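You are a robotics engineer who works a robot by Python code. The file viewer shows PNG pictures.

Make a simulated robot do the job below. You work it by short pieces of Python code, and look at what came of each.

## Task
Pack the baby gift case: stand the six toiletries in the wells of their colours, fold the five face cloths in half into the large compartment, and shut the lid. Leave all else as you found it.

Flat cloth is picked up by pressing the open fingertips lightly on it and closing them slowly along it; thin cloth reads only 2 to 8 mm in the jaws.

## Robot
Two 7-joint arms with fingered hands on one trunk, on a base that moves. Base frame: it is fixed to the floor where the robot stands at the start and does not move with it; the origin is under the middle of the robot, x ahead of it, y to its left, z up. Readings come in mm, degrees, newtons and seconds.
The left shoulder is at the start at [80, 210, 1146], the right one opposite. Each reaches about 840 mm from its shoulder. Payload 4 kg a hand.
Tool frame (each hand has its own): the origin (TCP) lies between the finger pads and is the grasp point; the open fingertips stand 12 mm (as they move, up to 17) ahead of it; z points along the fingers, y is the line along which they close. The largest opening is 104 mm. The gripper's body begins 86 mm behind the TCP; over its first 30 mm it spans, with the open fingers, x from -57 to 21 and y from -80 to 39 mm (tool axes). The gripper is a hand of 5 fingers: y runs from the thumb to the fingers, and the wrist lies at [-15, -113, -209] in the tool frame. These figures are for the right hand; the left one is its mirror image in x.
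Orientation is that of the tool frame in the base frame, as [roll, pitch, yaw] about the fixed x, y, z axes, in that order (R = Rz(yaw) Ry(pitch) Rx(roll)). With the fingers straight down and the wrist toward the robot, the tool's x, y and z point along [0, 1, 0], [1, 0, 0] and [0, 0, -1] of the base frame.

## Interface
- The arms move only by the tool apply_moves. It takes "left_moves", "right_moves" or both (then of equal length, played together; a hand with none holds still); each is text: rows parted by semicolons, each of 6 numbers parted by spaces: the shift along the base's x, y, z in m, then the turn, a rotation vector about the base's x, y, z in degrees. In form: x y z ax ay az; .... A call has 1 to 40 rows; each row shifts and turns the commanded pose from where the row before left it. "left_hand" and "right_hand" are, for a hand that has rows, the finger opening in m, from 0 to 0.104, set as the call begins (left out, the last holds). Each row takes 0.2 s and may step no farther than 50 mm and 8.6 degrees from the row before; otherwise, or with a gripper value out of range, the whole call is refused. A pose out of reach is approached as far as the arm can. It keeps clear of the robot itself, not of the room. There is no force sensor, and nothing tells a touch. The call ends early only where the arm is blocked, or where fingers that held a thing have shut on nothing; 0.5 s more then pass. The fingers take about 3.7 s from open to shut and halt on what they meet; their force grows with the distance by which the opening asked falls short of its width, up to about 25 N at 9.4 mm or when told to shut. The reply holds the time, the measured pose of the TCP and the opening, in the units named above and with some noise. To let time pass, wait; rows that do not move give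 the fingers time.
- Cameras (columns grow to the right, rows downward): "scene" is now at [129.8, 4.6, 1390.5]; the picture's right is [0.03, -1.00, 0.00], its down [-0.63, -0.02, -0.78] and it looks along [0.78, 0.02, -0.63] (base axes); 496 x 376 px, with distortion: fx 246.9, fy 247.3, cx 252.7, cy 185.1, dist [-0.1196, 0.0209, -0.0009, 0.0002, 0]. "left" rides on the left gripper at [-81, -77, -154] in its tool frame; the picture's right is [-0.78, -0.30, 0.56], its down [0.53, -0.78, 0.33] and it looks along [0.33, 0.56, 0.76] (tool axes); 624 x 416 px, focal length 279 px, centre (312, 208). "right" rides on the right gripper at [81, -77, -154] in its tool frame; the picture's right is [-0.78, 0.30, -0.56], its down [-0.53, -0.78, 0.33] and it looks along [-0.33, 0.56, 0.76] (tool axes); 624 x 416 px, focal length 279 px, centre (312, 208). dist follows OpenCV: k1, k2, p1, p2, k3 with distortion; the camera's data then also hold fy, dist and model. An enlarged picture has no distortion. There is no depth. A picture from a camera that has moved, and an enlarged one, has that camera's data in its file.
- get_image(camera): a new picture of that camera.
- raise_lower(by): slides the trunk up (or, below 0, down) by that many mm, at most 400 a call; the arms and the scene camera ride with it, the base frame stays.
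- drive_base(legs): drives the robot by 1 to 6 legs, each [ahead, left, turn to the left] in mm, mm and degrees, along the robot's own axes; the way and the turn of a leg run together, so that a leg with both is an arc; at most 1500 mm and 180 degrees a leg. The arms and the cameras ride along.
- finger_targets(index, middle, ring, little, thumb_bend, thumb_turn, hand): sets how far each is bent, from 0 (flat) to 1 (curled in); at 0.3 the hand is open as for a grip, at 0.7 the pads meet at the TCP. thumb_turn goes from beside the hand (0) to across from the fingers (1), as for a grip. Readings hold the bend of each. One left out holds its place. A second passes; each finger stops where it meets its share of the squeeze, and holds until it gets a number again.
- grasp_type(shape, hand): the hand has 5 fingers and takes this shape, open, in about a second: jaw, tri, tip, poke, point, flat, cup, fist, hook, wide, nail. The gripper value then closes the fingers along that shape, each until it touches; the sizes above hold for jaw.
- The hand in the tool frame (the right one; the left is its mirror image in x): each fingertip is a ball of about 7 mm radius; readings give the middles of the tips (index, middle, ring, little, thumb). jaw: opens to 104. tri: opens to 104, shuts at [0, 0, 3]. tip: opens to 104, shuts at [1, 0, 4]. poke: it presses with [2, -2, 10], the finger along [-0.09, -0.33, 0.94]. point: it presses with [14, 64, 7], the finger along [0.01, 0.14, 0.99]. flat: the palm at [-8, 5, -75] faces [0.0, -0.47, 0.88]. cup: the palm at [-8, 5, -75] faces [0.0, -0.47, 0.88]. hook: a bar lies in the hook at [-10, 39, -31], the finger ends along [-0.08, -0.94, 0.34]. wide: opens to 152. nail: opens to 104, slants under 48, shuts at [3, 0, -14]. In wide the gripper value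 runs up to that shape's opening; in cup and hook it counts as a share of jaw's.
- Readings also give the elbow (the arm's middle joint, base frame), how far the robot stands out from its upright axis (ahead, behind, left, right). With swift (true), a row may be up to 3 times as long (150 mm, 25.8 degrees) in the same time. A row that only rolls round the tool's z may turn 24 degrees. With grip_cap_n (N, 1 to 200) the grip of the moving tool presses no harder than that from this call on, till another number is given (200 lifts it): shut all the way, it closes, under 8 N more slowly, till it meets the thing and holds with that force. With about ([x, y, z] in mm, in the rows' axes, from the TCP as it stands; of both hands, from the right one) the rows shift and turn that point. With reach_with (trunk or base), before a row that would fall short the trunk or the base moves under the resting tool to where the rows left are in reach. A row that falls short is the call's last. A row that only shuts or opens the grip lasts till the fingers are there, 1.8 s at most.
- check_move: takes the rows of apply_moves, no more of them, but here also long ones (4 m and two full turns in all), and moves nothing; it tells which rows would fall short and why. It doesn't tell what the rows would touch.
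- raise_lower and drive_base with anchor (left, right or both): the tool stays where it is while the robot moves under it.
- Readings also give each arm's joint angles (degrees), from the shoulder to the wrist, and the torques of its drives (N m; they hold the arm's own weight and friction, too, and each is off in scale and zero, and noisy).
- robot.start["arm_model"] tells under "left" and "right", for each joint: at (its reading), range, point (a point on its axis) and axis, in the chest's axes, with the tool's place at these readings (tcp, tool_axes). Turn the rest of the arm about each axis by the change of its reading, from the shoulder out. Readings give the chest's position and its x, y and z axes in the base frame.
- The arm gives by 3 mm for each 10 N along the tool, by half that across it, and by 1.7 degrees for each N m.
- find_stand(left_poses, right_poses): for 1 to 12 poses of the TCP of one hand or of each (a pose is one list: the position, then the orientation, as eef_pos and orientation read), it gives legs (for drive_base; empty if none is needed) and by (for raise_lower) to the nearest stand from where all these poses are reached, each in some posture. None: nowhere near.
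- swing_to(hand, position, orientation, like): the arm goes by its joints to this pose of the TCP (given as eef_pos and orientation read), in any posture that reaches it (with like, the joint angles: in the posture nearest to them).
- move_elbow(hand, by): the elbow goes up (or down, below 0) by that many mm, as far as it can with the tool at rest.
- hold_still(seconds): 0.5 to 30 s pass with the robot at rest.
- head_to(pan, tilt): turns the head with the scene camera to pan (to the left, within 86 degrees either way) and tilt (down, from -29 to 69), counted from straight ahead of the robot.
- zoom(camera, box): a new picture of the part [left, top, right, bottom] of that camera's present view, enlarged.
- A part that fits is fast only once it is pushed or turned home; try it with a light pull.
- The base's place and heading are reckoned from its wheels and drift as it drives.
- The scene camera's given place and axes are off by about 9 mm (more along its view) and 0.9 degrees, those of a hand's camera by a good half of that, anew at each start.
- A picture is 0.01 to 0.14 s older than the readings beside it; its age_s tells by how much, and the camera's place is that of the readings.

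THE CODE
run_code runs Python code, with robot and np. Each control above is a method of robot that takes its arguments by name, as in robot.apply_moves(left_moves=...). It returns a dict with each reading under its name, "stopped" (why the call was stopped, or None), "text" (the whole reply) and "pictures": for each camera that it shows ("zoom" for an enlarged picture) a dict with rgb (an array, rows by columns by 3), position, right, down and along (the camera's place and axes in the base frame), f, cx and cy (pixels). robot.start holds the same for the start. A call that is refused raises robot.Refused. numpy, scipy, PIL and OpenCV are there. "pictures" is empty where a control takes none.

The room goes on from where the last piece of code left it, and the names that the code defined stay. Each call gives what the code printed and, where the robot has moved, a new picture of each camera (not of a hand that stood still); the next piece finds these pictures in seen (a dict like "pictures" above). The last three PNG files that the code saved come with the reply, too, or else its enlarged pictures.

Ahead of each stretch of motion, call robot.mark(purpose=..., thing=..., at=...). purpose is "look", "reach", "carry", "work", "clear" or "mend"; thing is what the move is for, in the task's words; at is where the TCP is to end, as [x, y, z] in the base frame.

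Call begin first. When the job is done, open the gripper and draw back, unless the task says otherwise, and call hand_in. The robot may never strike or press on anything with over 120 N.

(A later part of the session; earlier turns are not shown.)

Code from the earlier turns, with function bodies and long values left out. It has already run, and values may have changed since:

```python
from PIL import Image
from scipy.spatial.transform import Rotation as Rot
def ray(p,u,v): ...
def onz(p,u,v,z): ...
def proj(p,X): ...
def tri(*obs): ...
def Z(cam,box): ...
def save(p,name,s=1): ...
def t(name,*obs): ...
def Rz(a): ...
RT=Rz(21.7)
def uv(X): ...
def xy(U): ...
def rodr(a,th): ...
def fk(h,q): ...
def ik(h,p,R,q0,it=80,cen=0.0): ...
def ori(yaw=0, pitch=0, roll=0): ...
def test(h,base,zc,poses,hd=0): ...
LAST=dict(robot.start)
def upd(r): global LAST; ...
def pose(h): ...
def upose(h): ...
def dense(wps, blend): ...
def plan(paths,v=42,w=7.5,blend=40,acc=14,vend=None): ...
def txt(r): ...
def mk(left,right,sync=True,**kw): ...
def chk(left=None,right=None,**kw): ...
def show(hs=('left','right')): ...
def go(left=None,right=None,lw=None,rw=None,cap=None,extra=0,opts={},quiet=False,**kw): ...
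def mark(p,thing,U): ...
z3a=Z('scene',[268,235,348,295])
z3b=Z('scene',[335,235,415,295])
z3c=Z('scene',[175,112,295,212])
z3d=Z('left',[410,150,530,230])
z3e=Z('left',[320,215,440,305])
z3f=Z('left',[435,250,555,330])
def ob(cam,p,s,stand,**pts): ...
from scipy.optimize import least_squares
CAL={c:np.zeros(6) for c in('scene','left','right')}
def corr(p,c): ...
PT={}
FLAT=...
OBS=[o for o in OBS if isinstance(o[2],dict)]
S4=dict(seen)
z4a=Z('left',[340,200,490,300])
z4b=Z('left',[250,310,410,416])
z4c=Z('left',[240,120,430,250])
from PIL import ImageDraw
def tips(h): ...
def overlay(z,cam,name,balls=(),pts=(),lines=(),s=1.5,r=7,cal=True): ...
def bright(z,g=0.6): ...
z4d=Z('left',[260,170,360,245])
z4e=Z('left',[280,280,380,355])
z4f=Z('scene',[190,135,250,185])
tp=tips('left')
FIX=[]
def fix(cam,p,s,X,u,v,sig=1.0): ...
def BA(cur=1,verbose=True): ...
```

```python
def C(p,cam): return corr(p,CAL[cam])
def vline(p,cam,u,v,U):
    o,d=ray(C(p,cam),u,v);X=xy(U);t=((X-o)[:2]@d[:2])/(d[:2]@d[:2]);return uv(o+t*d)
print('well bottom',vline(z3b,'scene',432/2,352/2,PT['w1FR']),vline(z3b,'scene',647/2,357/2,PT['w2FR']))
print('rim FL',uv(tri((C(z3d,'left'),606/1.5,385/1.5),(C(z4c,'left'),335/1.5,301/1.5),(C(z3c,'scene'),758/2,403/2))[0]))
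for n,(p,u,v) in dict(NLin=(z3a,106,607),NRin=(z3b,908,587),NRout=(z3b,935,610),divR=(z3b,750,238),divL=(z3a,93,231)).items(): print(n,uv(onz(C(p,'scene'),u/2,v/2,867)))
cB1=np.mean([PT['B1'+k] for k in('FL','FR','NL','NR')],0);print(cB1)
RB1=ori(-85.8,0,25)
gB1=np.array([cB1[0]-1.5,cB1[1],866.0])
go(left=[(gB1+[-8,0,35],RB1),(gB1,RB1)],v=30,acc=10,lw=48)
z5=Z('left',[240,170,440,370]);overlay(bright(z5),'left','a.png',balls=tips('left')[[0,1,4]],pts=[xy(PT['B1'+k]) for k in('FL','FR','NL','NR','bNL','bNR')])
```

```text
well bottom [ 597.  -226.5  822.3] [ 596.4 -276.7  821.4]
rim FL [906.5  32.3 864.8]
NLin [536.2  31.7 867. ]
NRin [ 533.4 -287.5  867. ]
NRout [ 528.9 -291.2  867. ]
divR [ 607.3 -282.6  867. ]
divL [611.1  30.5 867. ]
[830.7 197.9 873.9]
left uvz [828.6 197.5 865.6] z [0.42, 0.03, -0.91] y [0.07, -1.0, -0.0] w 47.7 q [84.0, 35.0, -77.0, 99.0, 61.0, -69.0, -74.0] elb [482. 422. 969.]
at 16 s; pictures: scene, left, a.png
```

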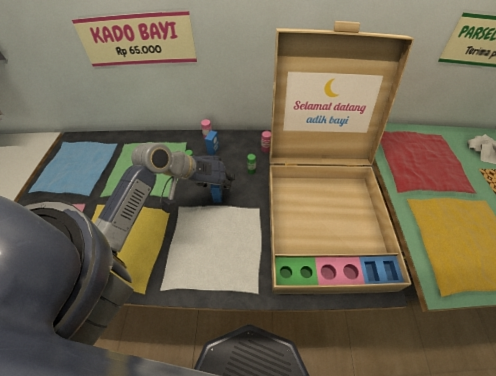

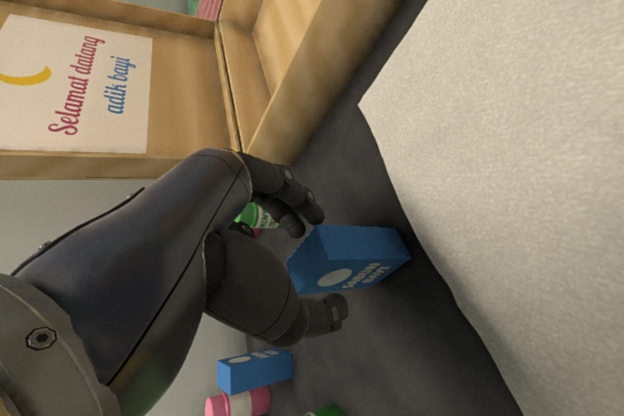

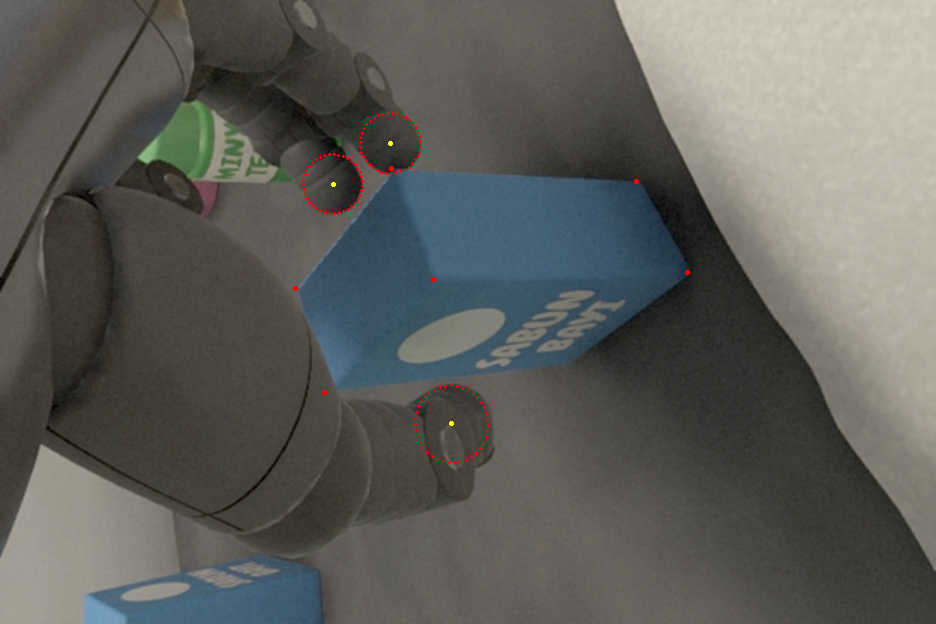

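```python
ob('left',z5,1.5,1,B1bNL=(689,273),B1bNR=(636,181),B1NR=(394,171),B1FR=(298,290))
def grip(h,w,cap=None,n=1):
    a={h+'_moves':txt(np.zeros((n,6))),h+'_hand':w/1000}
    if cap:a['grip_cap_n']=cap
    r=upd(robot.apply_moves(**a));print('grip',r[h+'_width'],r['stopped'],r[h+'_fingertips'],r['t']);return r
grip('left',0,6)
grip('left',0,6)
z6=Z('left',[240,170,440,370]);overlay(bright(z6),'left','a.png',balls=tips('left')[[0,1,4]],pts=[xy(PT['B1'+k]) for k in('FL','FR','NL','NR','bNL','bNR')])
RW=ori(-90,0,25);cw2=np.mean([PT['w2'+k] for k in('FL','FR','NL','NR')],0);cw1=np.mean([PT['w1'+k] for k in('FL','FR','NL','NR')],0)
chk(left=[(gB1+[0,0,100],RB1),((cw2[0]+15,cw2[1]+40,965),RW),((cw2[0]-1.5,cw2[1],935),RW)])
```

```text
grip 19.8 None [[-9.0, 17.8, 3.5], [8.4, 16.9, 3.5], [24.8, -6.7, -59.6], [36.5, -7.3, -66.7], [-0.2, -19.5, 3.3]] 18.1
grip 19.8 None [[-9.0, 17.8, 3.5], [8.4, 16.9, 3.5], [24.9, -7.6, -62.9], [35.5, -7.3, -69.1], [-0.2, -19.5, 3.3]] 18.4
17 rows: every row is in reach
left fingertips at the last pose, as now bent (base frame): [[627.0, -51.0, 927.0], [642.0, -45.0, 935.0], [620.0, -27.0, 1003.0], [627.0, -25.0, 1013.0], [621.0, -13.0, 932.0]]
at 18 s; pictures: scene, left, a.png
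```

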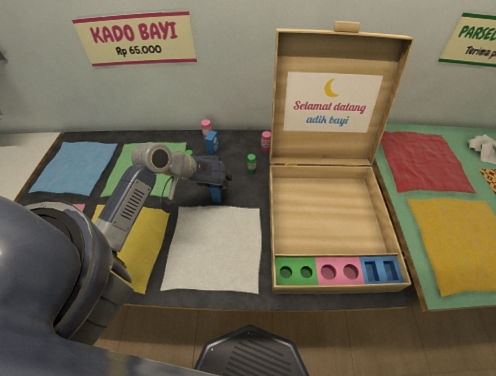

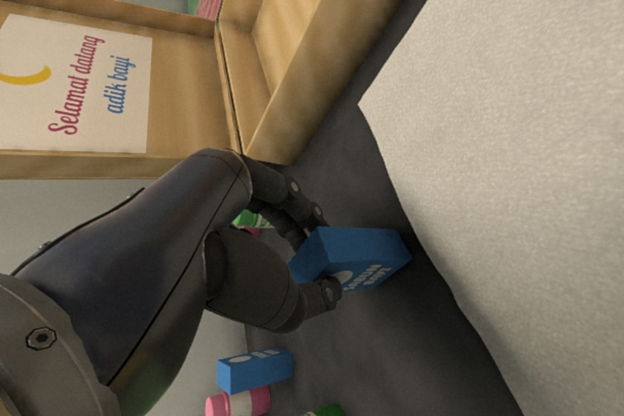

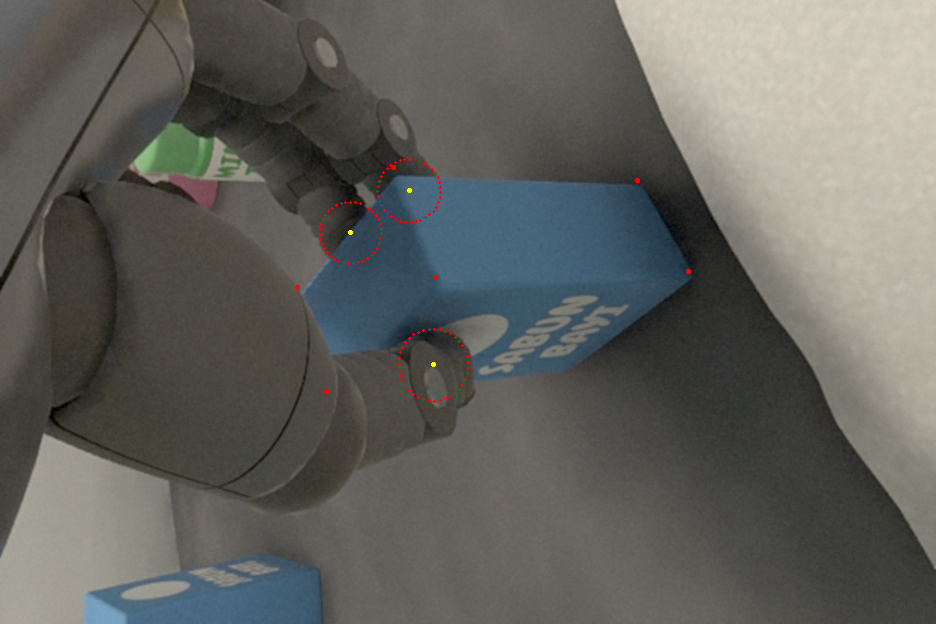

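```python
G0=upose('left')
mark('carry','blue soap box to its blue well',(cw2[0],cw2[1],887))
go(left=[(gB1+[0,0,100],RB1),((cw2[0]+15,cw2[1]+40,965),RW),((cw2[0]-1.5,cw2[1]-1,935),RW)])
z7=Z('left',[290,180,530,340]);z7s=Z('scene',[335,215,415,295])
def wellrect(w): return [xy(PT[w+k]) for k in('FL','FR','NR','NL','FL')]
overlay(bright(z7),'left','a.png',lines=[wellrect('w1'),wellrect('w2')]);overlay(z7s,'scene','b.png',lines=[wellrect('w1'),wellrect('w2')],s=2)
```

```text
left uvz [ 570.4 -263.5  934.3] z [0.42, 0.0, -0.91] y [0.0, -1.0, 0.0] w 20.5 q [-20.0, 57.0, -68.0, 83.0, 19.0, -76.0, 14.0] elb [ 620.  112. 1047.]
at 23 s; pictures: scene, left, a.png, b.png
```

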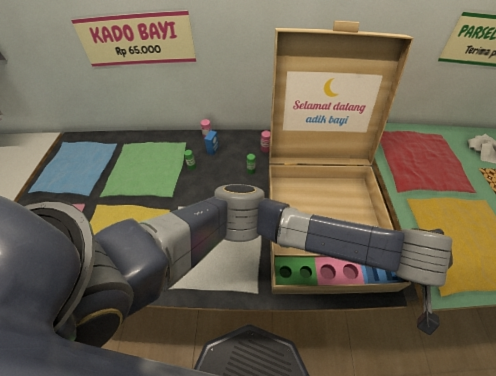

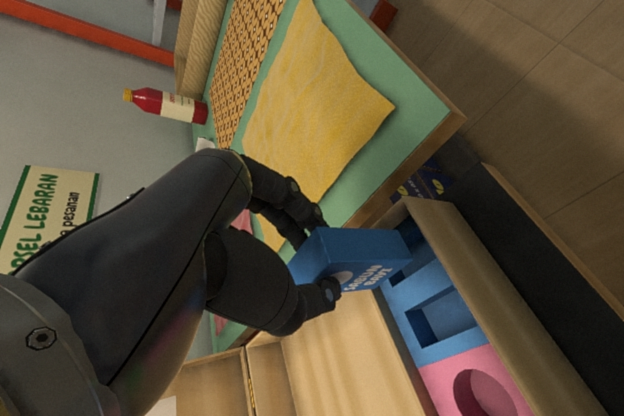

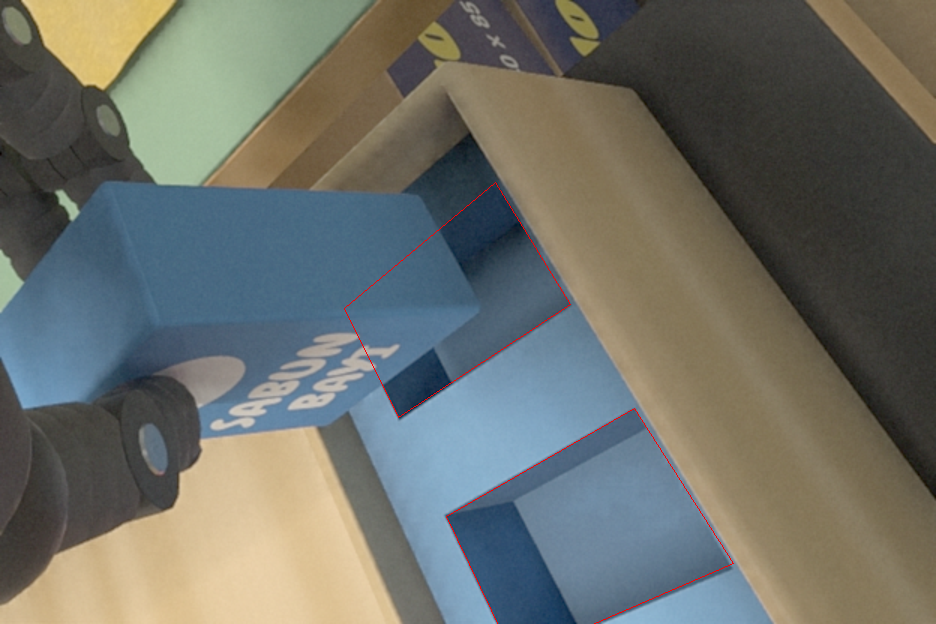

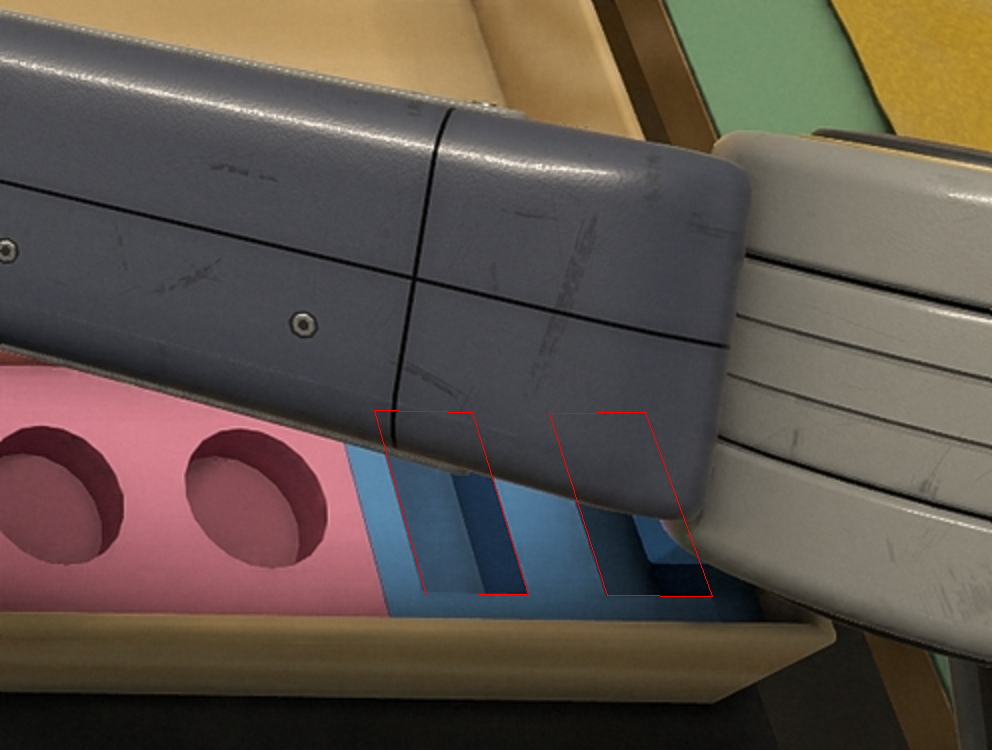

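```python
BD=np.array([47.4,25.2,71.8])
def bc(k):
    b=k.startswith('b');k=k[-2:];return np.array([(1 if k[0]=='F' else -1)*BD[0]/2,(1 if k[1]=='L' else -1)*BD[1]/2,-BD[2] if b else 0])
def fitbox(z,s,top0,pts,yaw0=0):
    p=C(z,'left');K=list(pts);M=np.array([bc(k) for k in K]);px=np.array([pts[k] for k in K])/s
    def f(x):
        X=(M@(Rot.from_rotvec(np.radians(x[3:])).as_matrix()@Rz(yaw0)).T+top0+x[:3])@RT.T
        return np.r_[((proj(p,X)-px)*200/p['f']/0.3).ravel(),x[:3]/1.5,x[3:]/2]
    o=least_squares(f,np.zeros(6));x=o.x;R=Rot.from_rotvec(np.radians(x[3:])).as_matrix()@Rz(yaw0)
    top=top0+x[:3];bot=top+R@[0,0,-BD[2]];print('top',top,'bottom',bot,'rot',x[3:],'res',np.abs(o.fun).max().round(1));return top,bot,R
p,R=upose('left');top0=p+R@G0[1].T@(cB1-G0[0])+[0,1.2,0]
top,bot,Rb=fitbox(z7,1.5,top0,dict(NR=(106,181),NL=(160,322),bNR=(417,196),bNL=(480,309),bFL=(326,425)))
print(top0,cw2)
ob('left',z7,1.5,1,w1FR=(446,516),w1NR=(636,409),w1NL=(733,567),w2FL=(400,419),w2NL=(573,304))
```

```text
top [ 572.7 -261.6  941.6] bottom [ 571.5 -260.7  869.8] rot [0.8 1.  0.1] res 0.8
[ 572.5 -262.2  942.1] [ 571.8 -262.2  844.7]
at 23 s; pictures: none, as the robot has not moved
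```

```python
p,R=upose('left');d=np.r_[(cw2-(0.3*top+0.7*bot))[:2],0]
go(left=[(p+d+[0,0,-15],RW),(p+d+[0,0,822.5-bot[2]],RW)],v=10,acc=6,blend=5)
z8=Z('left',[290,180,530,340]);overlay(bright(z8),'left','a.png',lines=[wellrect('w1'),wellrect('w2')])
print(LAST['left_joint torques'])
```

```text
left uvz [ 570.6 -264.1  887.5] z [0.43, 0.0, -0.9] y [0.0, -1.0, -0.0] w 20.5 q [-20.0, 52.0, -70.0, 79.0, 15.0, -70.0, 16.0] elb [ 610.  122. 1027.]
[1.07, 10.8, 6.13, 3.25, -0.84, 0.88, 0.16]
at 24 s; pictures: scene, left, a.png
```

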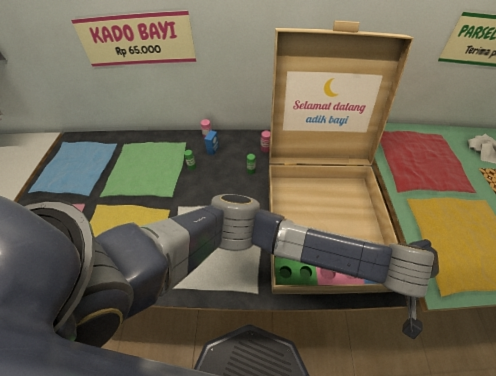

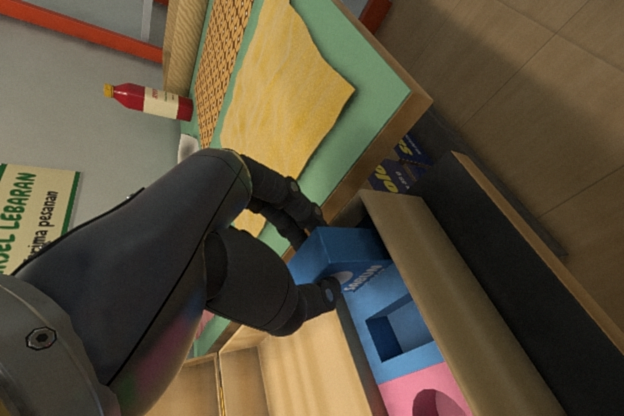

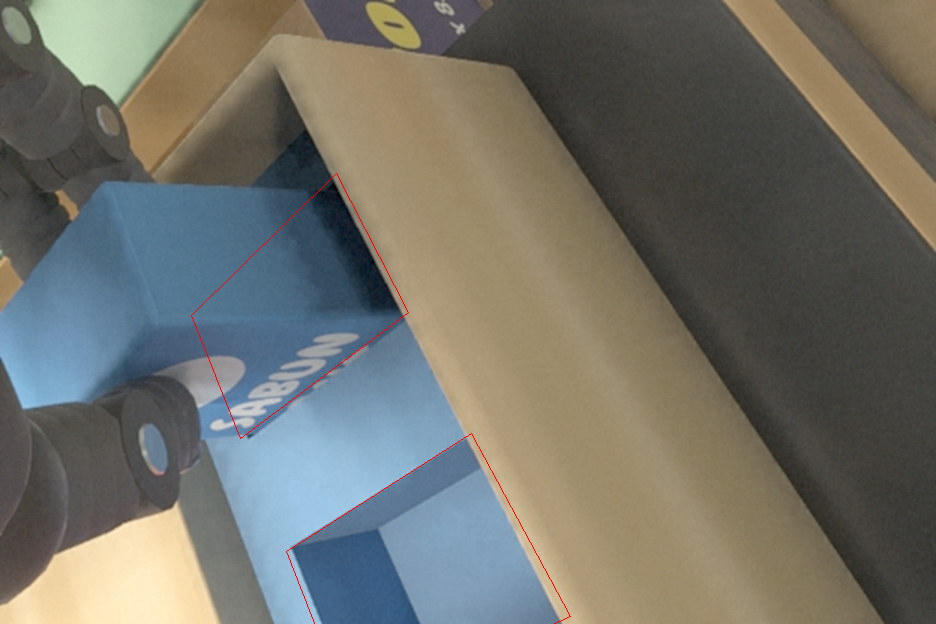

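```python
cB2=np.mean([PT['B2'+k] for k in('FL','FR','NL','NR')],0);print(cB2)
print('wall',uv(onz(C(z3c,'scene'),500/2,141/2,802)),uv(onz(C(z3e,'left'),10/1.5,340/1.5,802)))
p,R=upose('left')
for roll in(25,32,40):
    RB2=ori(-108.6,0,roll);gB2=np.array([cB2[0]-1.5,cB2[1],866.0])
    chk(left=[(p+[0,0,60],RW),((700,0,970),ori(-95,0,roll)),((900,220,960),RB2),(gB2+[-10,3,45],RB2),(gB2,RB2)])
print(LAST['chest position'],LAST['robot x, y, heading'])
```

```text
[1036.8  233.2  873.9]
wall [1152.   159.9  802. ] [1157.6  389.4  802. ]
22 rows: left hand would fall short: row 22 (row 22: joint 4 at its end (1 is at the shoulder); short by 14.0 mm and 0.0 degrees; the last pose is in reach with the trunk moved by -50.0 mm; with reach_with the robot looks for a place from which the rows are in reach)
left fingertips at the last pose, as now bent (base frame): [[870.0, 582.0, 858.0], [886.0, 582.0, 866.0], [871.0, 603.0, 935.0], [879.0, 604.0, 946.0], [876.0, 619.0, 863.0]]
22 rows: every row is in reach
left fingertips at the last pose, as now bent (base frame): [[871.0, 582.0, 858.0], [886.0, 582.0, 867.0], [862.0, 602.0, 934.0], [869.0, 604.0, 946.0], [876.0, 619.0, 863.0]]
22 rows: every row is in reach
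left fingertips at the last pose, as now bent (base frame): [[872.0, 583.0, 857.0], [886.0, 582.0, 869.0], [853.0, 602.0, 932.0], [858.0, 603.0, 944.0], [877.0, 619.0, 863.0]]
[219.0, 188.0, 1215.6] [213.7, 190.1, 0.3]
at 24 s; pictures: scene
```

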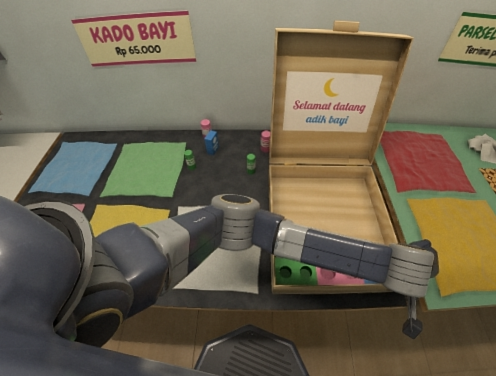

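```python
mark('clear','blue soap box in its well',p+[0,0,60])
grip('left',42)
RB2=ori(-108.6,0,34);gB2=np.array([cB2[0]-2,cB2[1]+0.7,865.0])
mark('reach','blue soap box (far one)',gB2)
go(left=[(p+[0,0,65],RW),((700,0,970),ori(-95,0,30)),((900,220,950),RB2),(gB2+[-14,4.7,36],RB2)],lw=50)
z9=Z('left',[240,170,440,370]);overlay(bright(z9),'left','a.png',balls=tips('left')[[0,1,4]],pts=[xy(PT['B2'+k]) for k in('FL','FR','NL','NR','bNL','bNR')]+[xy(PT['P2'])])
z9s=Z('scene',[335,225,415,295]);overlay(z9s,'scene','b.png',lines=[wellrect('w1'),wellrect('w2')],s=1.5)
```

```text
grip 41.6 None [[-9.7, 28.6, 3.6], [8.0, 28.0, 4.2], [24.5, -6.3, -56.0], [35.7, -8.2, -61.9], [-0.1, -28.4, 3.6]] 25.8
left uvz [1021.   238.8  900.4] z [0.53, -0.18, -0.83] y [-0.32, -0.95, 0.0] w 48.5 q [49.0, 67.0, -59.0, 34.0, 100.0, -74.0, -128.0] elb [ 656.  402. 1089.]
at 31 s; pictures: scene, left, a.png, b.png
```

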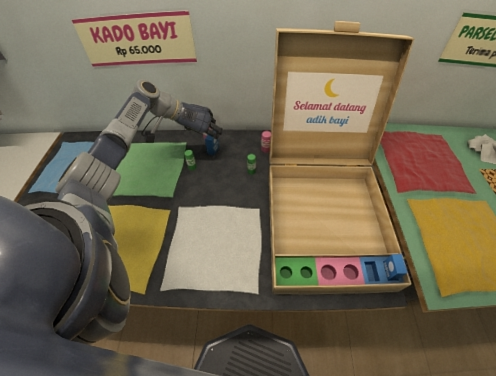

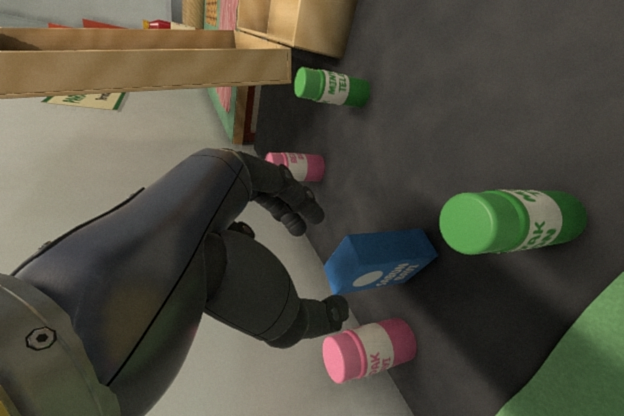

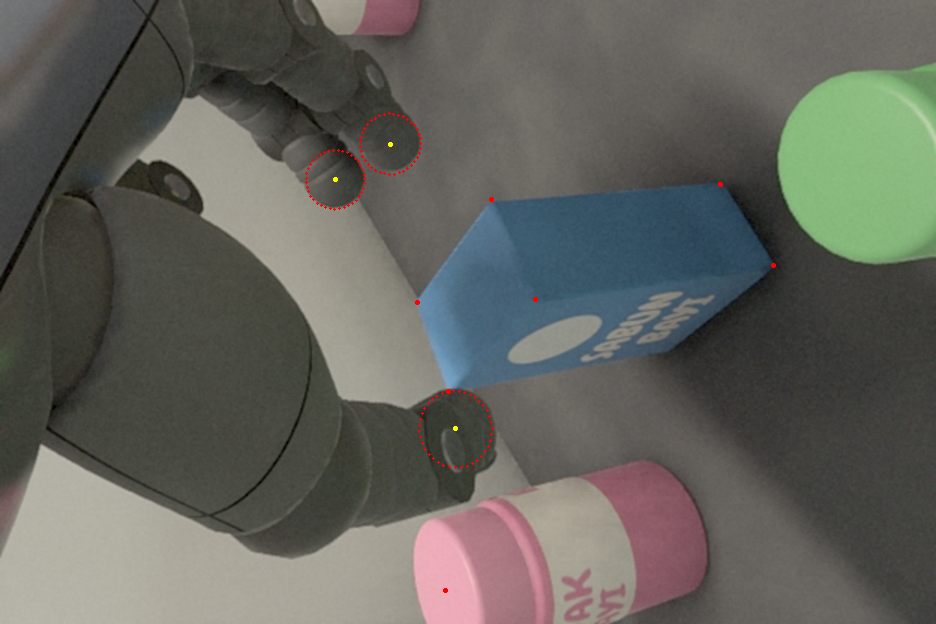

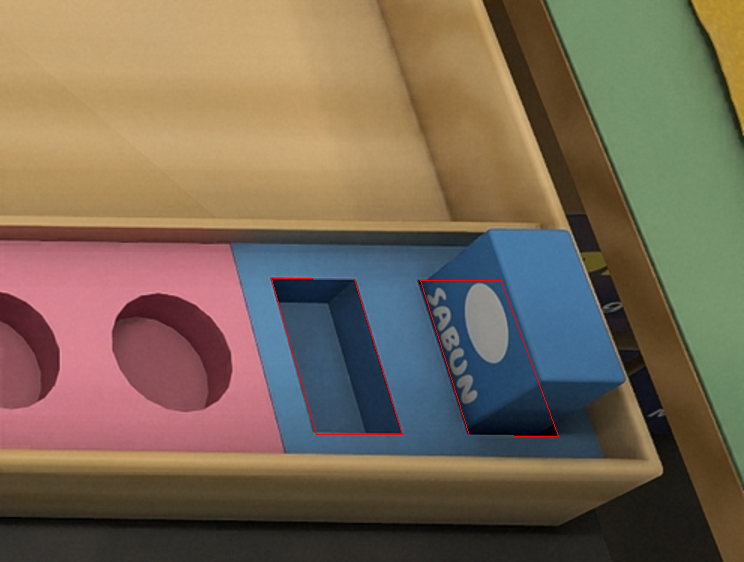

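```python
z9b=Z('left',[250,40,390,200]); z9c=Z('left',[300,290,440,400]); z9d=Z('left',[430,170,600,280])
go(left=[(gB2+[0,0.7,0],RB2)],v=25,acc=10)
grip('left',0,6)
G0=upose('left');RW=ori(-90,0,34)
mark('carry','blue soap box to its blue well',(cw1[0],cw1[1],886))
go(left=[(gB2+[-15,0,60],RB2),(gB2+[-70,-20,105],RB2),((cw1[0]+25,cw1[1]+50,965),RW),((cw1[0]-2,cw1[1]-1,925),RW)])
z10=Z('left',[290,180,530,340]);overlay(bright(z10),'left','a.png',lines=[wellrect('w1')])
save(z9b,'b.png',1.5);save(z9c,'c.png',1.5)
```

```text
left uvz [1034.   234.6  864.8] z [0.53, -0.18, -0.83] y [-0.32, -0.95, 0.0] w 48.5 q [42.0, 67.0, -56.0, 20.0, 101.0, -72.0, -137.0] elb [ 672.  374. 1090.]
grip 22.0 None [[-8.3, 17.1, 4.0], [8.3, 17.8, 4.2], [24.8, -5.2, -63.5], [36.7, -7.5, -70.1], [-0.2, -19.1, 3.6]] 35.1
left uvz [ 569.4 -213.2  925. ] z [0.56, 0.0, -0.83] y [0.0, -1.0, 0.0] w 21.7 q [-14.0, 51.0, -76.0, 94.0, 7.0, -82.0, 16.0] elb [ 621.  144. 1024.]
at 40 s; pictures: scene, left, a.png, b.png, c.png
```

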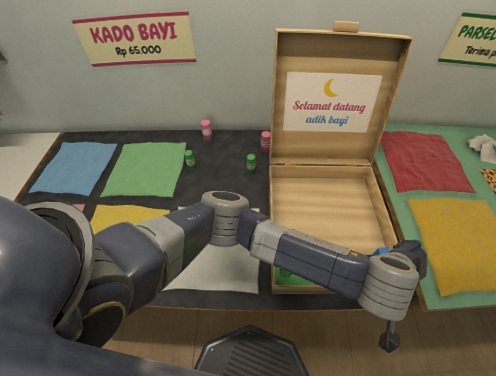

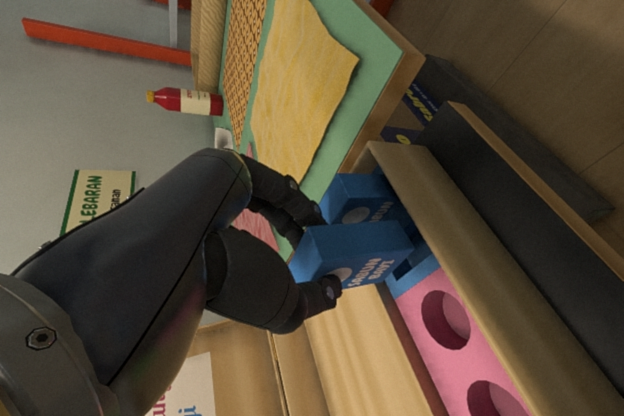

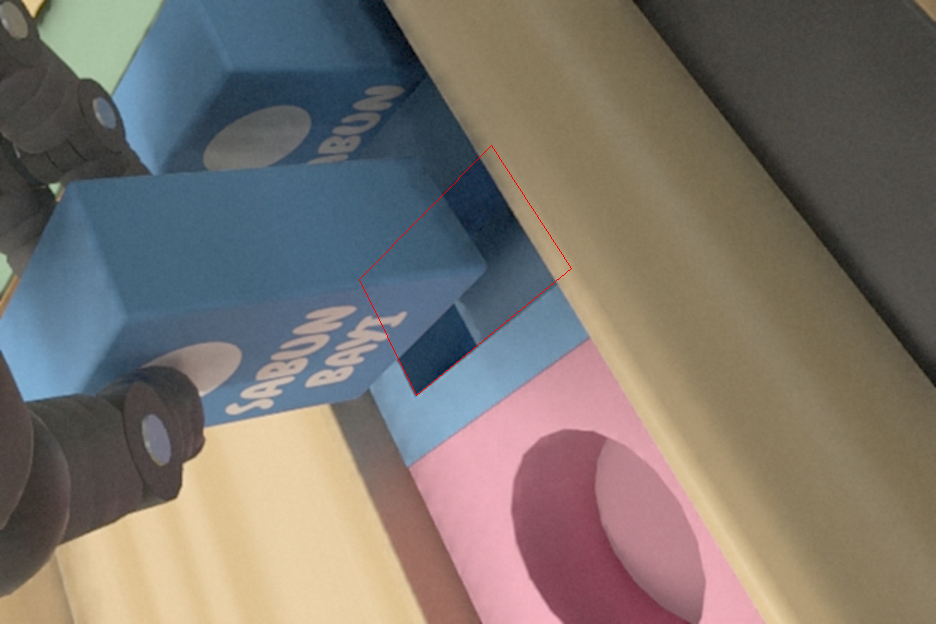

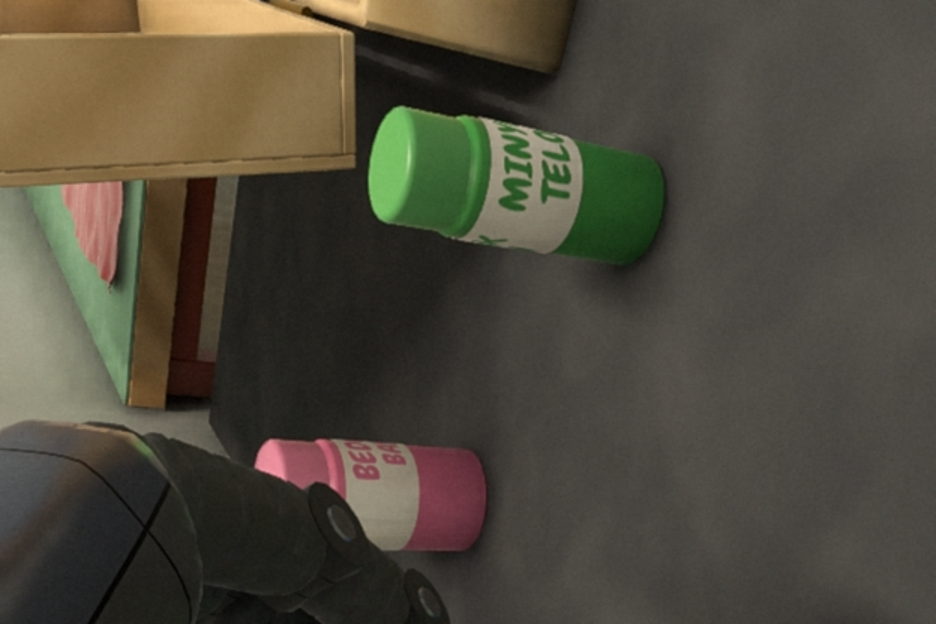

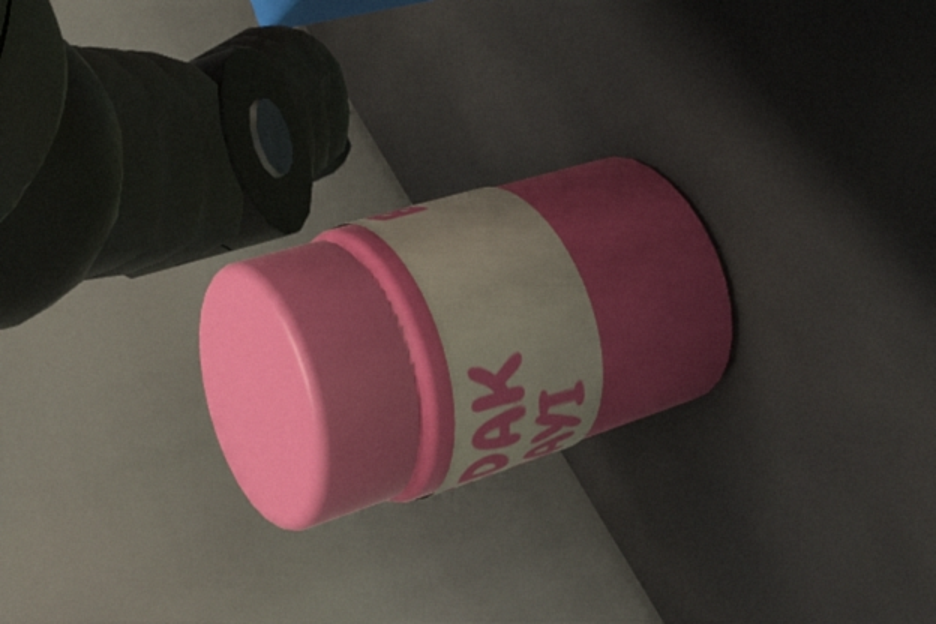

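```python
p,R=upose('left');top0=p+R@G0[1].T@(cB2-G0[0])+[0,0.5,0]
top,bot,Rb=fitbox(z10,1.5,top0,dict(NR=(70,182),NL=(130,317),bNR=(413,156),bNL=(488,267),bFL=(364,398)))
print(top0,cw1)
d=np.r_[(cw1-(0.3*top+0.7*bot))[:2],0];print(d)
if np.abs(d).max()<4 and np.abs(top-bot)[:2].max()<3:
    go(left=[(p+d+[0,0,-8],RW),(p+d+[0,0,822.5-bot[2]],RW)],v=10,acc=6,blend=4)
z8=Z('left',[290,180,530,340]);overlay(bright(z8),'left','a.png',lines=[wellrect('w1')])
```

```text
top [ 572.6 -211.8  933.2] bottom [ 572.1 -212.6  861.4] rot [-0.7  0.4  3.7] res 1.9
[ 571.5 -212.8  934. ] [ 571.9 -212.2  844.7]
[-0.3  0.2  0. ]
left uvz [ 568.8 -213.   885.6] z [0.56, 0.0, -0.83] y [0.0, -1.0, -0.0] w 21.3 q [-13.0, 47.0, -79.0, 91.0, 2.0, -77.0, 18.0] elb [ 612.  156. 1009.]
at 42 s; pictures: scene, left, a.png
```

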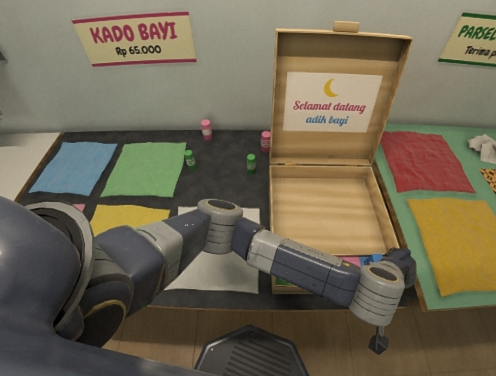

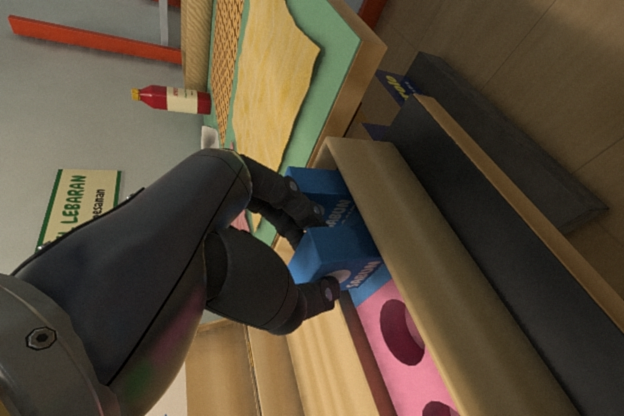

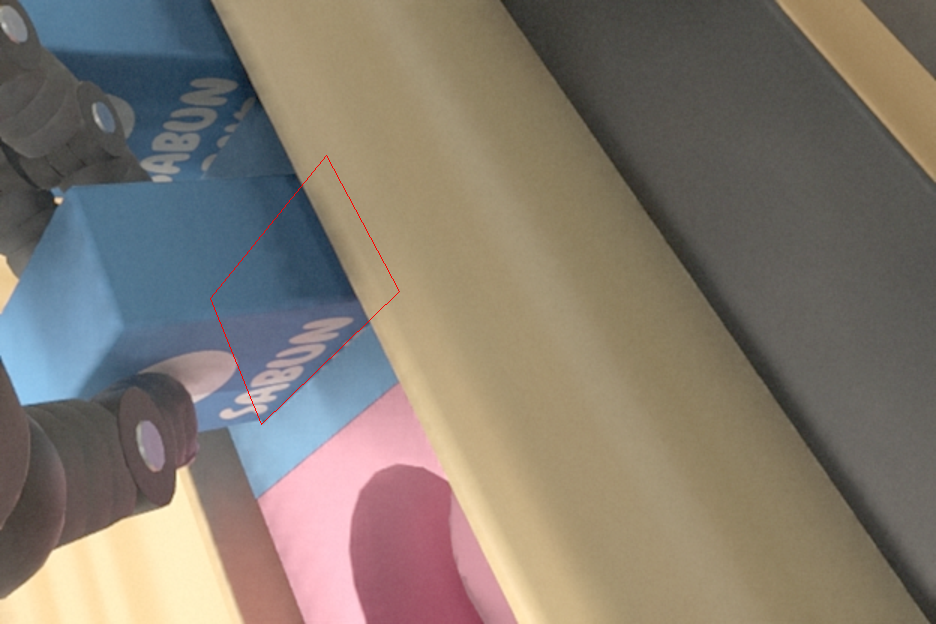

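```python
def circ(c,r,ax=(0,0,1.),n=40):
    ax=np.array(ax,float);ax/=np.linalg.norm(ax);e1=np.cross(ax,[0,1.,0]);e1/=np.linalg.norm(e1);e2=np.cross(ax,e1)
    return np.array([xy(np.array(c)+r*(np.cos(t)*e1+np.sin(t)*e2)) for t in np.linspace(0,2*np.pi,n)])
def cyl(top,rc,rb,ax=(0,0,1.)):
    ax=np.array(ax,float);ax/=np.linalg.norm(ax)
    return [circ(top,rc,ax),circ(top-17*ax,rb,ax),circ(top-72*ax,rb,ax)]
overlay(z9c,'left','a.png',lines=cyl(PT['P2'],17,18.5));overlay(z9d,'left','b.png',lines=cyl(PT['G2'],13,14.5))
overlay(z3a,'scene','c.png',lines=[circ(PT['wG1'],16),circ(PT['wG2'],16),circ(PT['wP1'],20)],s=2)
HP=np.array([[-9,42,4],[9,42,4],[0,-42,3],[-18,55,-35],[18,55,-35],[34,41,-25],[34,20,-18],[50,38,-32],[50,15,-25],[58,35,-75],[58,-20,-90],[-24,35,-75],[-24,-55,-50],[58,0,-129],[-24,0,-129],[-105,-77,-154],[-81,-100,-154],[-81,-55,-154],[-81,-77,-130],[-81,-77,-180]])
sh=uv(np.array(LAST['chest position'])+[76.7,208.4,0]);print(sh)
for yaw,pit,rol in[(-90,0,40),(-80,0,35),(-80,8,30),(-70,0,30),(-70,10,25),(-70,10,30),(-60,10,25),(-60,15,25),(-50,20,20)]:
    R=ori(yaw,pit,rol);g=np.array([1109,262,865.]);W=g+R@[15,-113,-209]
    print(yaw,pit,rol,'reach',np.linalg.norm(W-sh).round(),'umax',(g+HP@R.T)[:,0].max().round())
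for n,(u,v) in dict(lidBL_front=(353,33),lidBL_back=(353,165),lidback2=(2,186),lidfront2=(2,36)).items():
    o,d=ray(C(z9b,'left'),u/1.5,v/1.5);o=uv(o);d=uv(d);print(n,o+d*(33-o[1])/d[1])
```

```text
[ 421.2  259.3 1216.5]
-90 0 40 reach 605.0 umax 1131.0
-80 0 35 reach 595.0 umax 1138.0
-80 8 30 reach 622.0 umax 1140.0
-70 0 30 reach 591.0 umax 1148.0
-70 10 25 reach 614.0 umax 1147.0
-70 10 30 reach 602.0 umax 1143.0
-60 10 25 reach 593.0 umax 1150.0
-60 15 25 reach 597.0 umax 1148.0
-50 20 20 reach 589.0 umax 1150.0
lidBL_front [909.1  33.  866.8]
lidBL_back [942.1  33.  860.5]
lidback2 [962.5  33.  955.9]
lidfront2 [927.5  33.  956.5]
at 42 s; pictures: a.png, b.png, c.png
```

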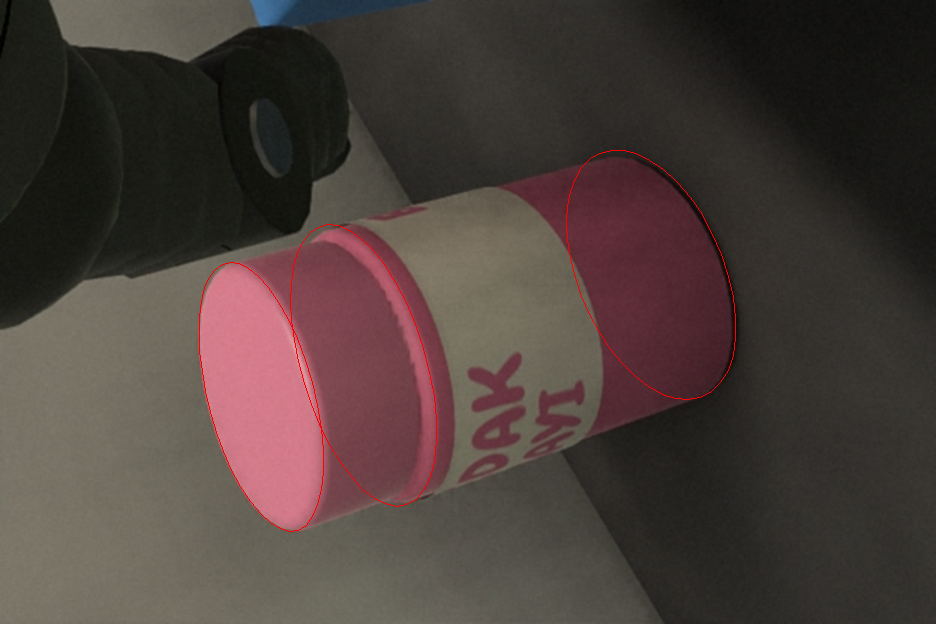

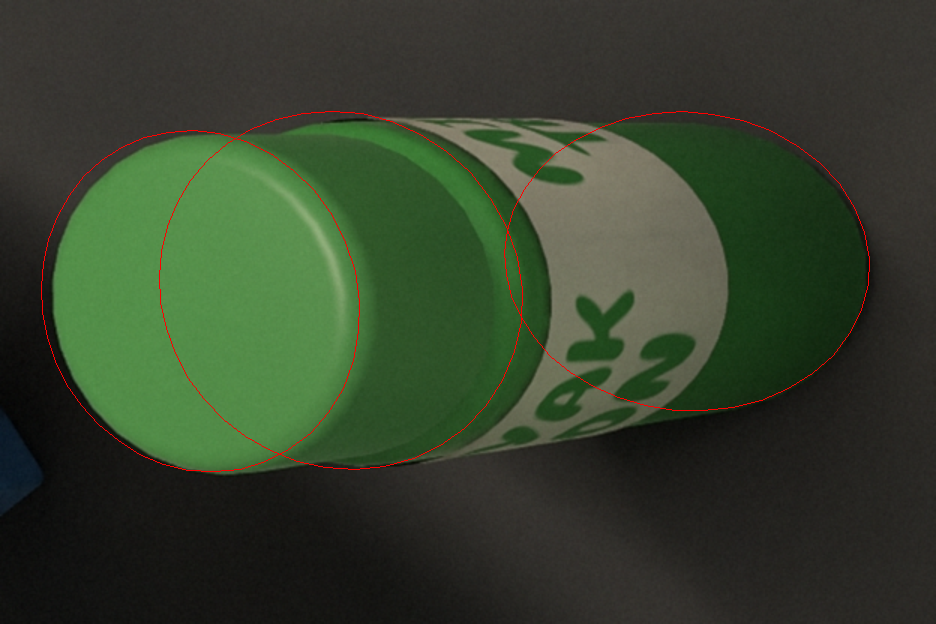

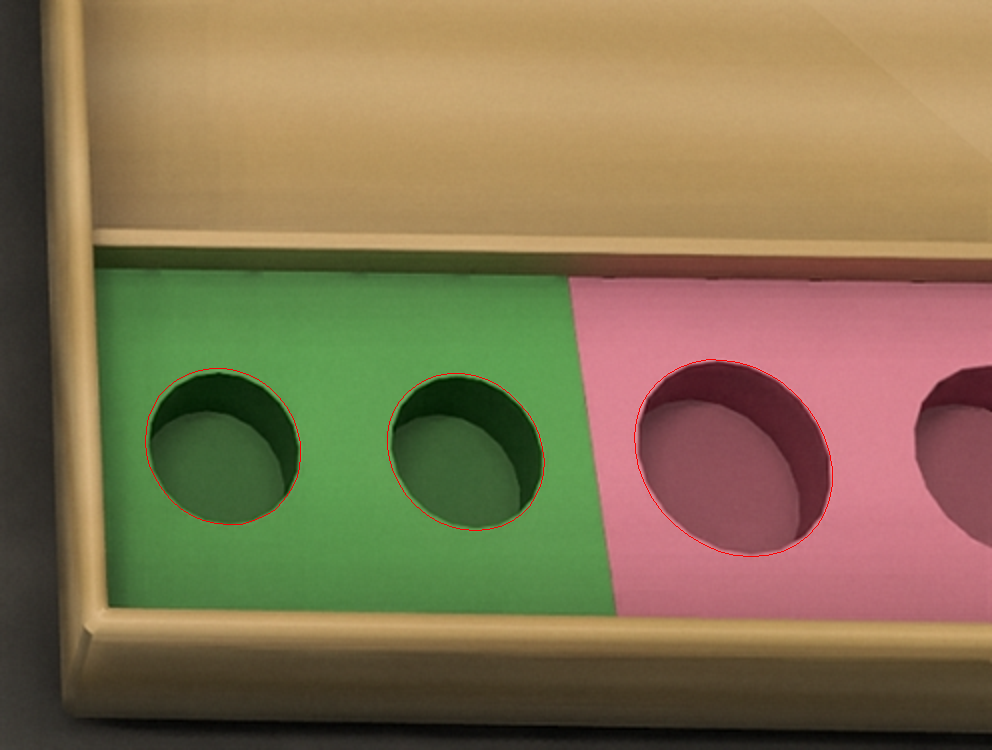

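```python
def lid_d(X):
    X=np.atleast_2d(X);a=np.radians(11.6);o=np.array([909.1,33,866.8]);e1=np.array([np.cos(a),0,-np.sin(a)]);e3=np.array([np.sin(a),0,np.cos(a)])
    L=np.c_[(X-o)@e1,X[:,1],(X-o)@e3];lo=np.array([0,-295,0]);hi=np.array([35,35,375])
    return np.linalg.norm(np.maximum(0,np.maximum(lo-L,L-hi)),axis=1)
for yaw,pit,rol in[(-60,0,10),(-60,10,10),(-60,15,10),(-70,10,15),(-70,10,20),(-80,5,22),(-80,10,25),(-50,20,5)]:
    R=ori(yaw,pit,rol);g=np.array([1043,39.4,867.]);W=g+R@[15,-113,-209];dd=lid_d(g+HP@R.T)
    print(yaw,pit,rol,'reach',np.linalg.norm(W-sh).round(),'lid',dd.min().round(),dd.argmin(),'up',lid_d(g+[0,10,40]+HP@R.T).min().round(),'wrist',lid_d(W).round())
p,R=upose('left')
mark('clear','blue soap box in its well',p+[0,0,60])
grip('left',32)
RP2=ori(-80,0,36);gP2=np.array([PT['P2'][0],PT['P2'][1],867.0]);gP2[:2]-=(RP2@[0,0,3.7])[:2]+0.6*RP2[:2,1]*-1
print(gP2)
mark('reach','pink powder bottle (by the wall)',gP2)
go(left=[(p+[0,0,55],RW)],v=30,vend=30,quiet=True)
go(left=[((720,0,965),ori(-85,0,35)),((950,230,945),RP2),(gP2+[-25,0,32],RP2)],lw=58,acc=25,vend=12)
z9=Z('left',[240,170,440,370]);overlay(bright(z9),'left','a.png',balls=tips('left')[[0,1,4]],lines=cyl(PT['P2'],17,18))
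chk(left=[(gP2,RP2)])
```

```text
-60 0 10 reach 580.0 lid 14.0 17 up 24.0 wrist [92.]
-60 10 10 reach 566.0 lid 22.0 14 up 18.0 wrist [123.]
-60 15 10 reach 563.0 lid 21.0 14 up 23.0 wrist [138.]
-70 10 15 reach 572.0 lid 15.0 14 up 17.0 wrist [132.]
-70 10 20 reach 560.0 lid 6.0 14 up 13.0 wrist [126.]
-80 5 22 reach 572.0 lid 5.0 14 up 13.0 wrist [123.]
-80 10 25 reach 566.0 lid 13.0 14 up 23.0 wrist [138.]
-50 20 5 reach 549.0 lid 25.0 14 up 28.0 wrist [142.]
grip 30.6 None [[-8.5, 23.4, 3.8], [8.8, 21.7, 4.4], [25.2, -4.1, -66.5], [37.3, -6.5, -71.1], [0.8, -25.2, 3.2]] 42.9
[1107.1  260.9  867. ]
left uvz [1082.3  261.   897.9] z [0.58, 0.1, -0.81] y [0.18, -0.98, 0.0] w 57.8 q [49.0, 66.0, -64.0, 38.0, 92.0, -48.0, -102.0] elb [ 654.  404. 1087.]
3 rows: every row is in reach
left fingertips at the last pose, as now bent (base frame): [[947.0, 618.0, 859.0], [959.0, 626.0, 870.0], [918.0, 651.0, 927.0], [922.0, 655.0, 939.0], [914.0, 684.0, 865.0]]
at 49 s; pictures: scene, left, a.png
```

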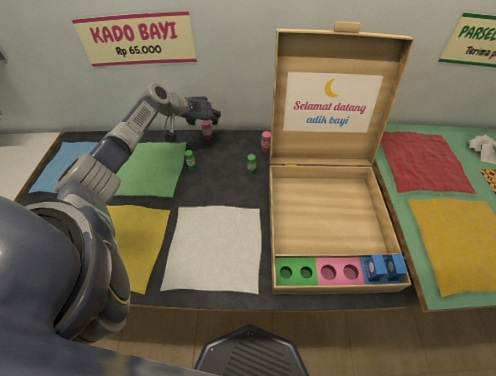

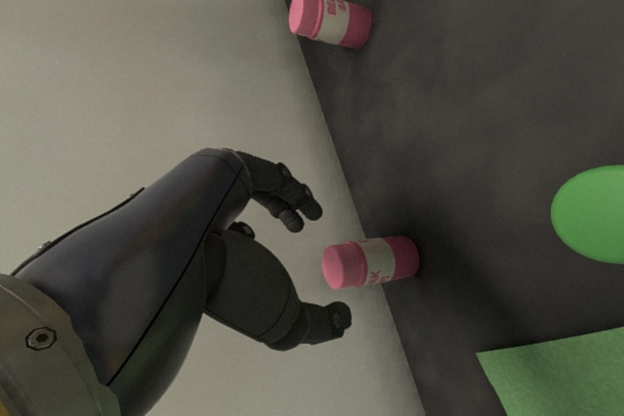

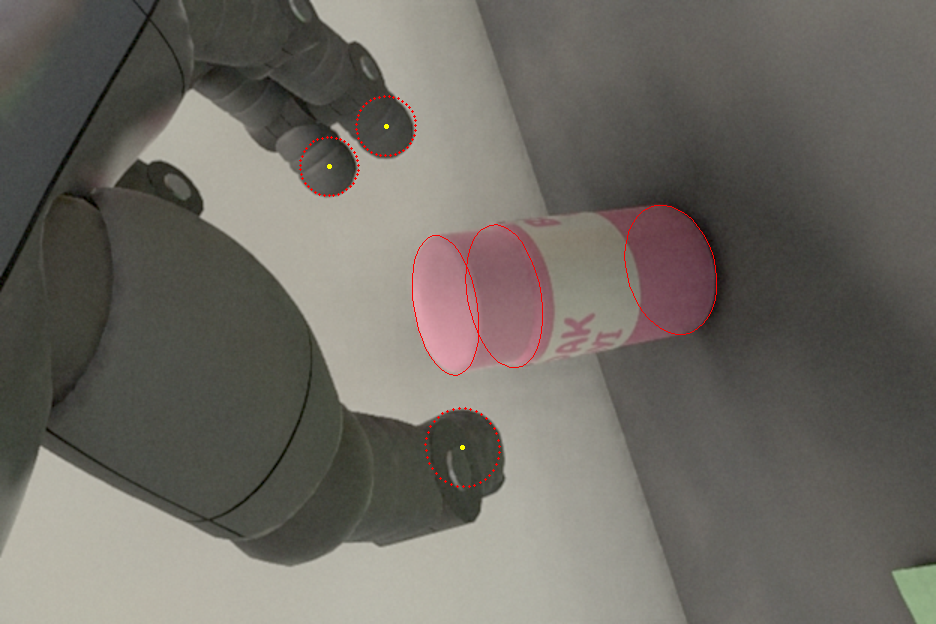

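```python
z11=Z('left',[270,0,390,70])
go(left=[(gP2,RP2)],v=20,acc=10)
grip('left',0,6)
G0=upose('left');RW=ori(-88,0,36)
zg=Z('left',[280,190,440,310]);overlay(bright(zg),'left','b.png',lines=cyl(PT['P2'],17,18))
def held(G0,top):
    p,R=upose('left');return p+R@G0[1].T@(top-G0[0]),R@G0[1].T@np.array([0,0,1.])
w=PT['wP2'];off=RW@G0[1].T@(PT['P2']-G0[0]);tg=np.array([w[0]-off[0],w[1]-off[1],925.])
mark('carry','pink powder bottle to its pink well',(tg[0],tg[1],887))
go(left=[(gP2+[-25,0,55],RP2),(gP2+[-110,-40,105],RP2),((w[0]+25,w[1]+50,968),RW),(tg,RW)])
top0,ax0=held(G0,PT['P2'])
z10=Z('left',[280,180,490,320]);overlay(bright(z10,0.7),'left','a.png',lines=cyl(top0,17,18,ax0)+[circ(w,19.4)])
```

```text
left uvz [1107.2  260.9  867.6] z [0.58, 0.1, -0.81] y [0.17, -0.98, -0.0] w 57.8 q [39.0, 68.0, -58.0, 18.0, 98.0, -48.0, -116.0] elb [ 679.  360. 1095.]
grip 26.8 None [[-8.2, 18.4, 3.6], [9.1, 17.8, 4.2], [25.0, -6.4, -59.3], [35.6, -8.3, -65.6], [-0.5, -24.3, 3.1]] 52.2
left uvz [ 569.6 -158.6  925.5] z [0.59, 0.01, -0.81] y [0.03, -1.0, 0.01] w 27.2 q [-5.0, 49.0, -85.0, 106.0, 2.0, -88.0, 19.0] elb [ 631.  180. 1016.]
at 57 s; pictures: scene, left, b.png, a.png
```

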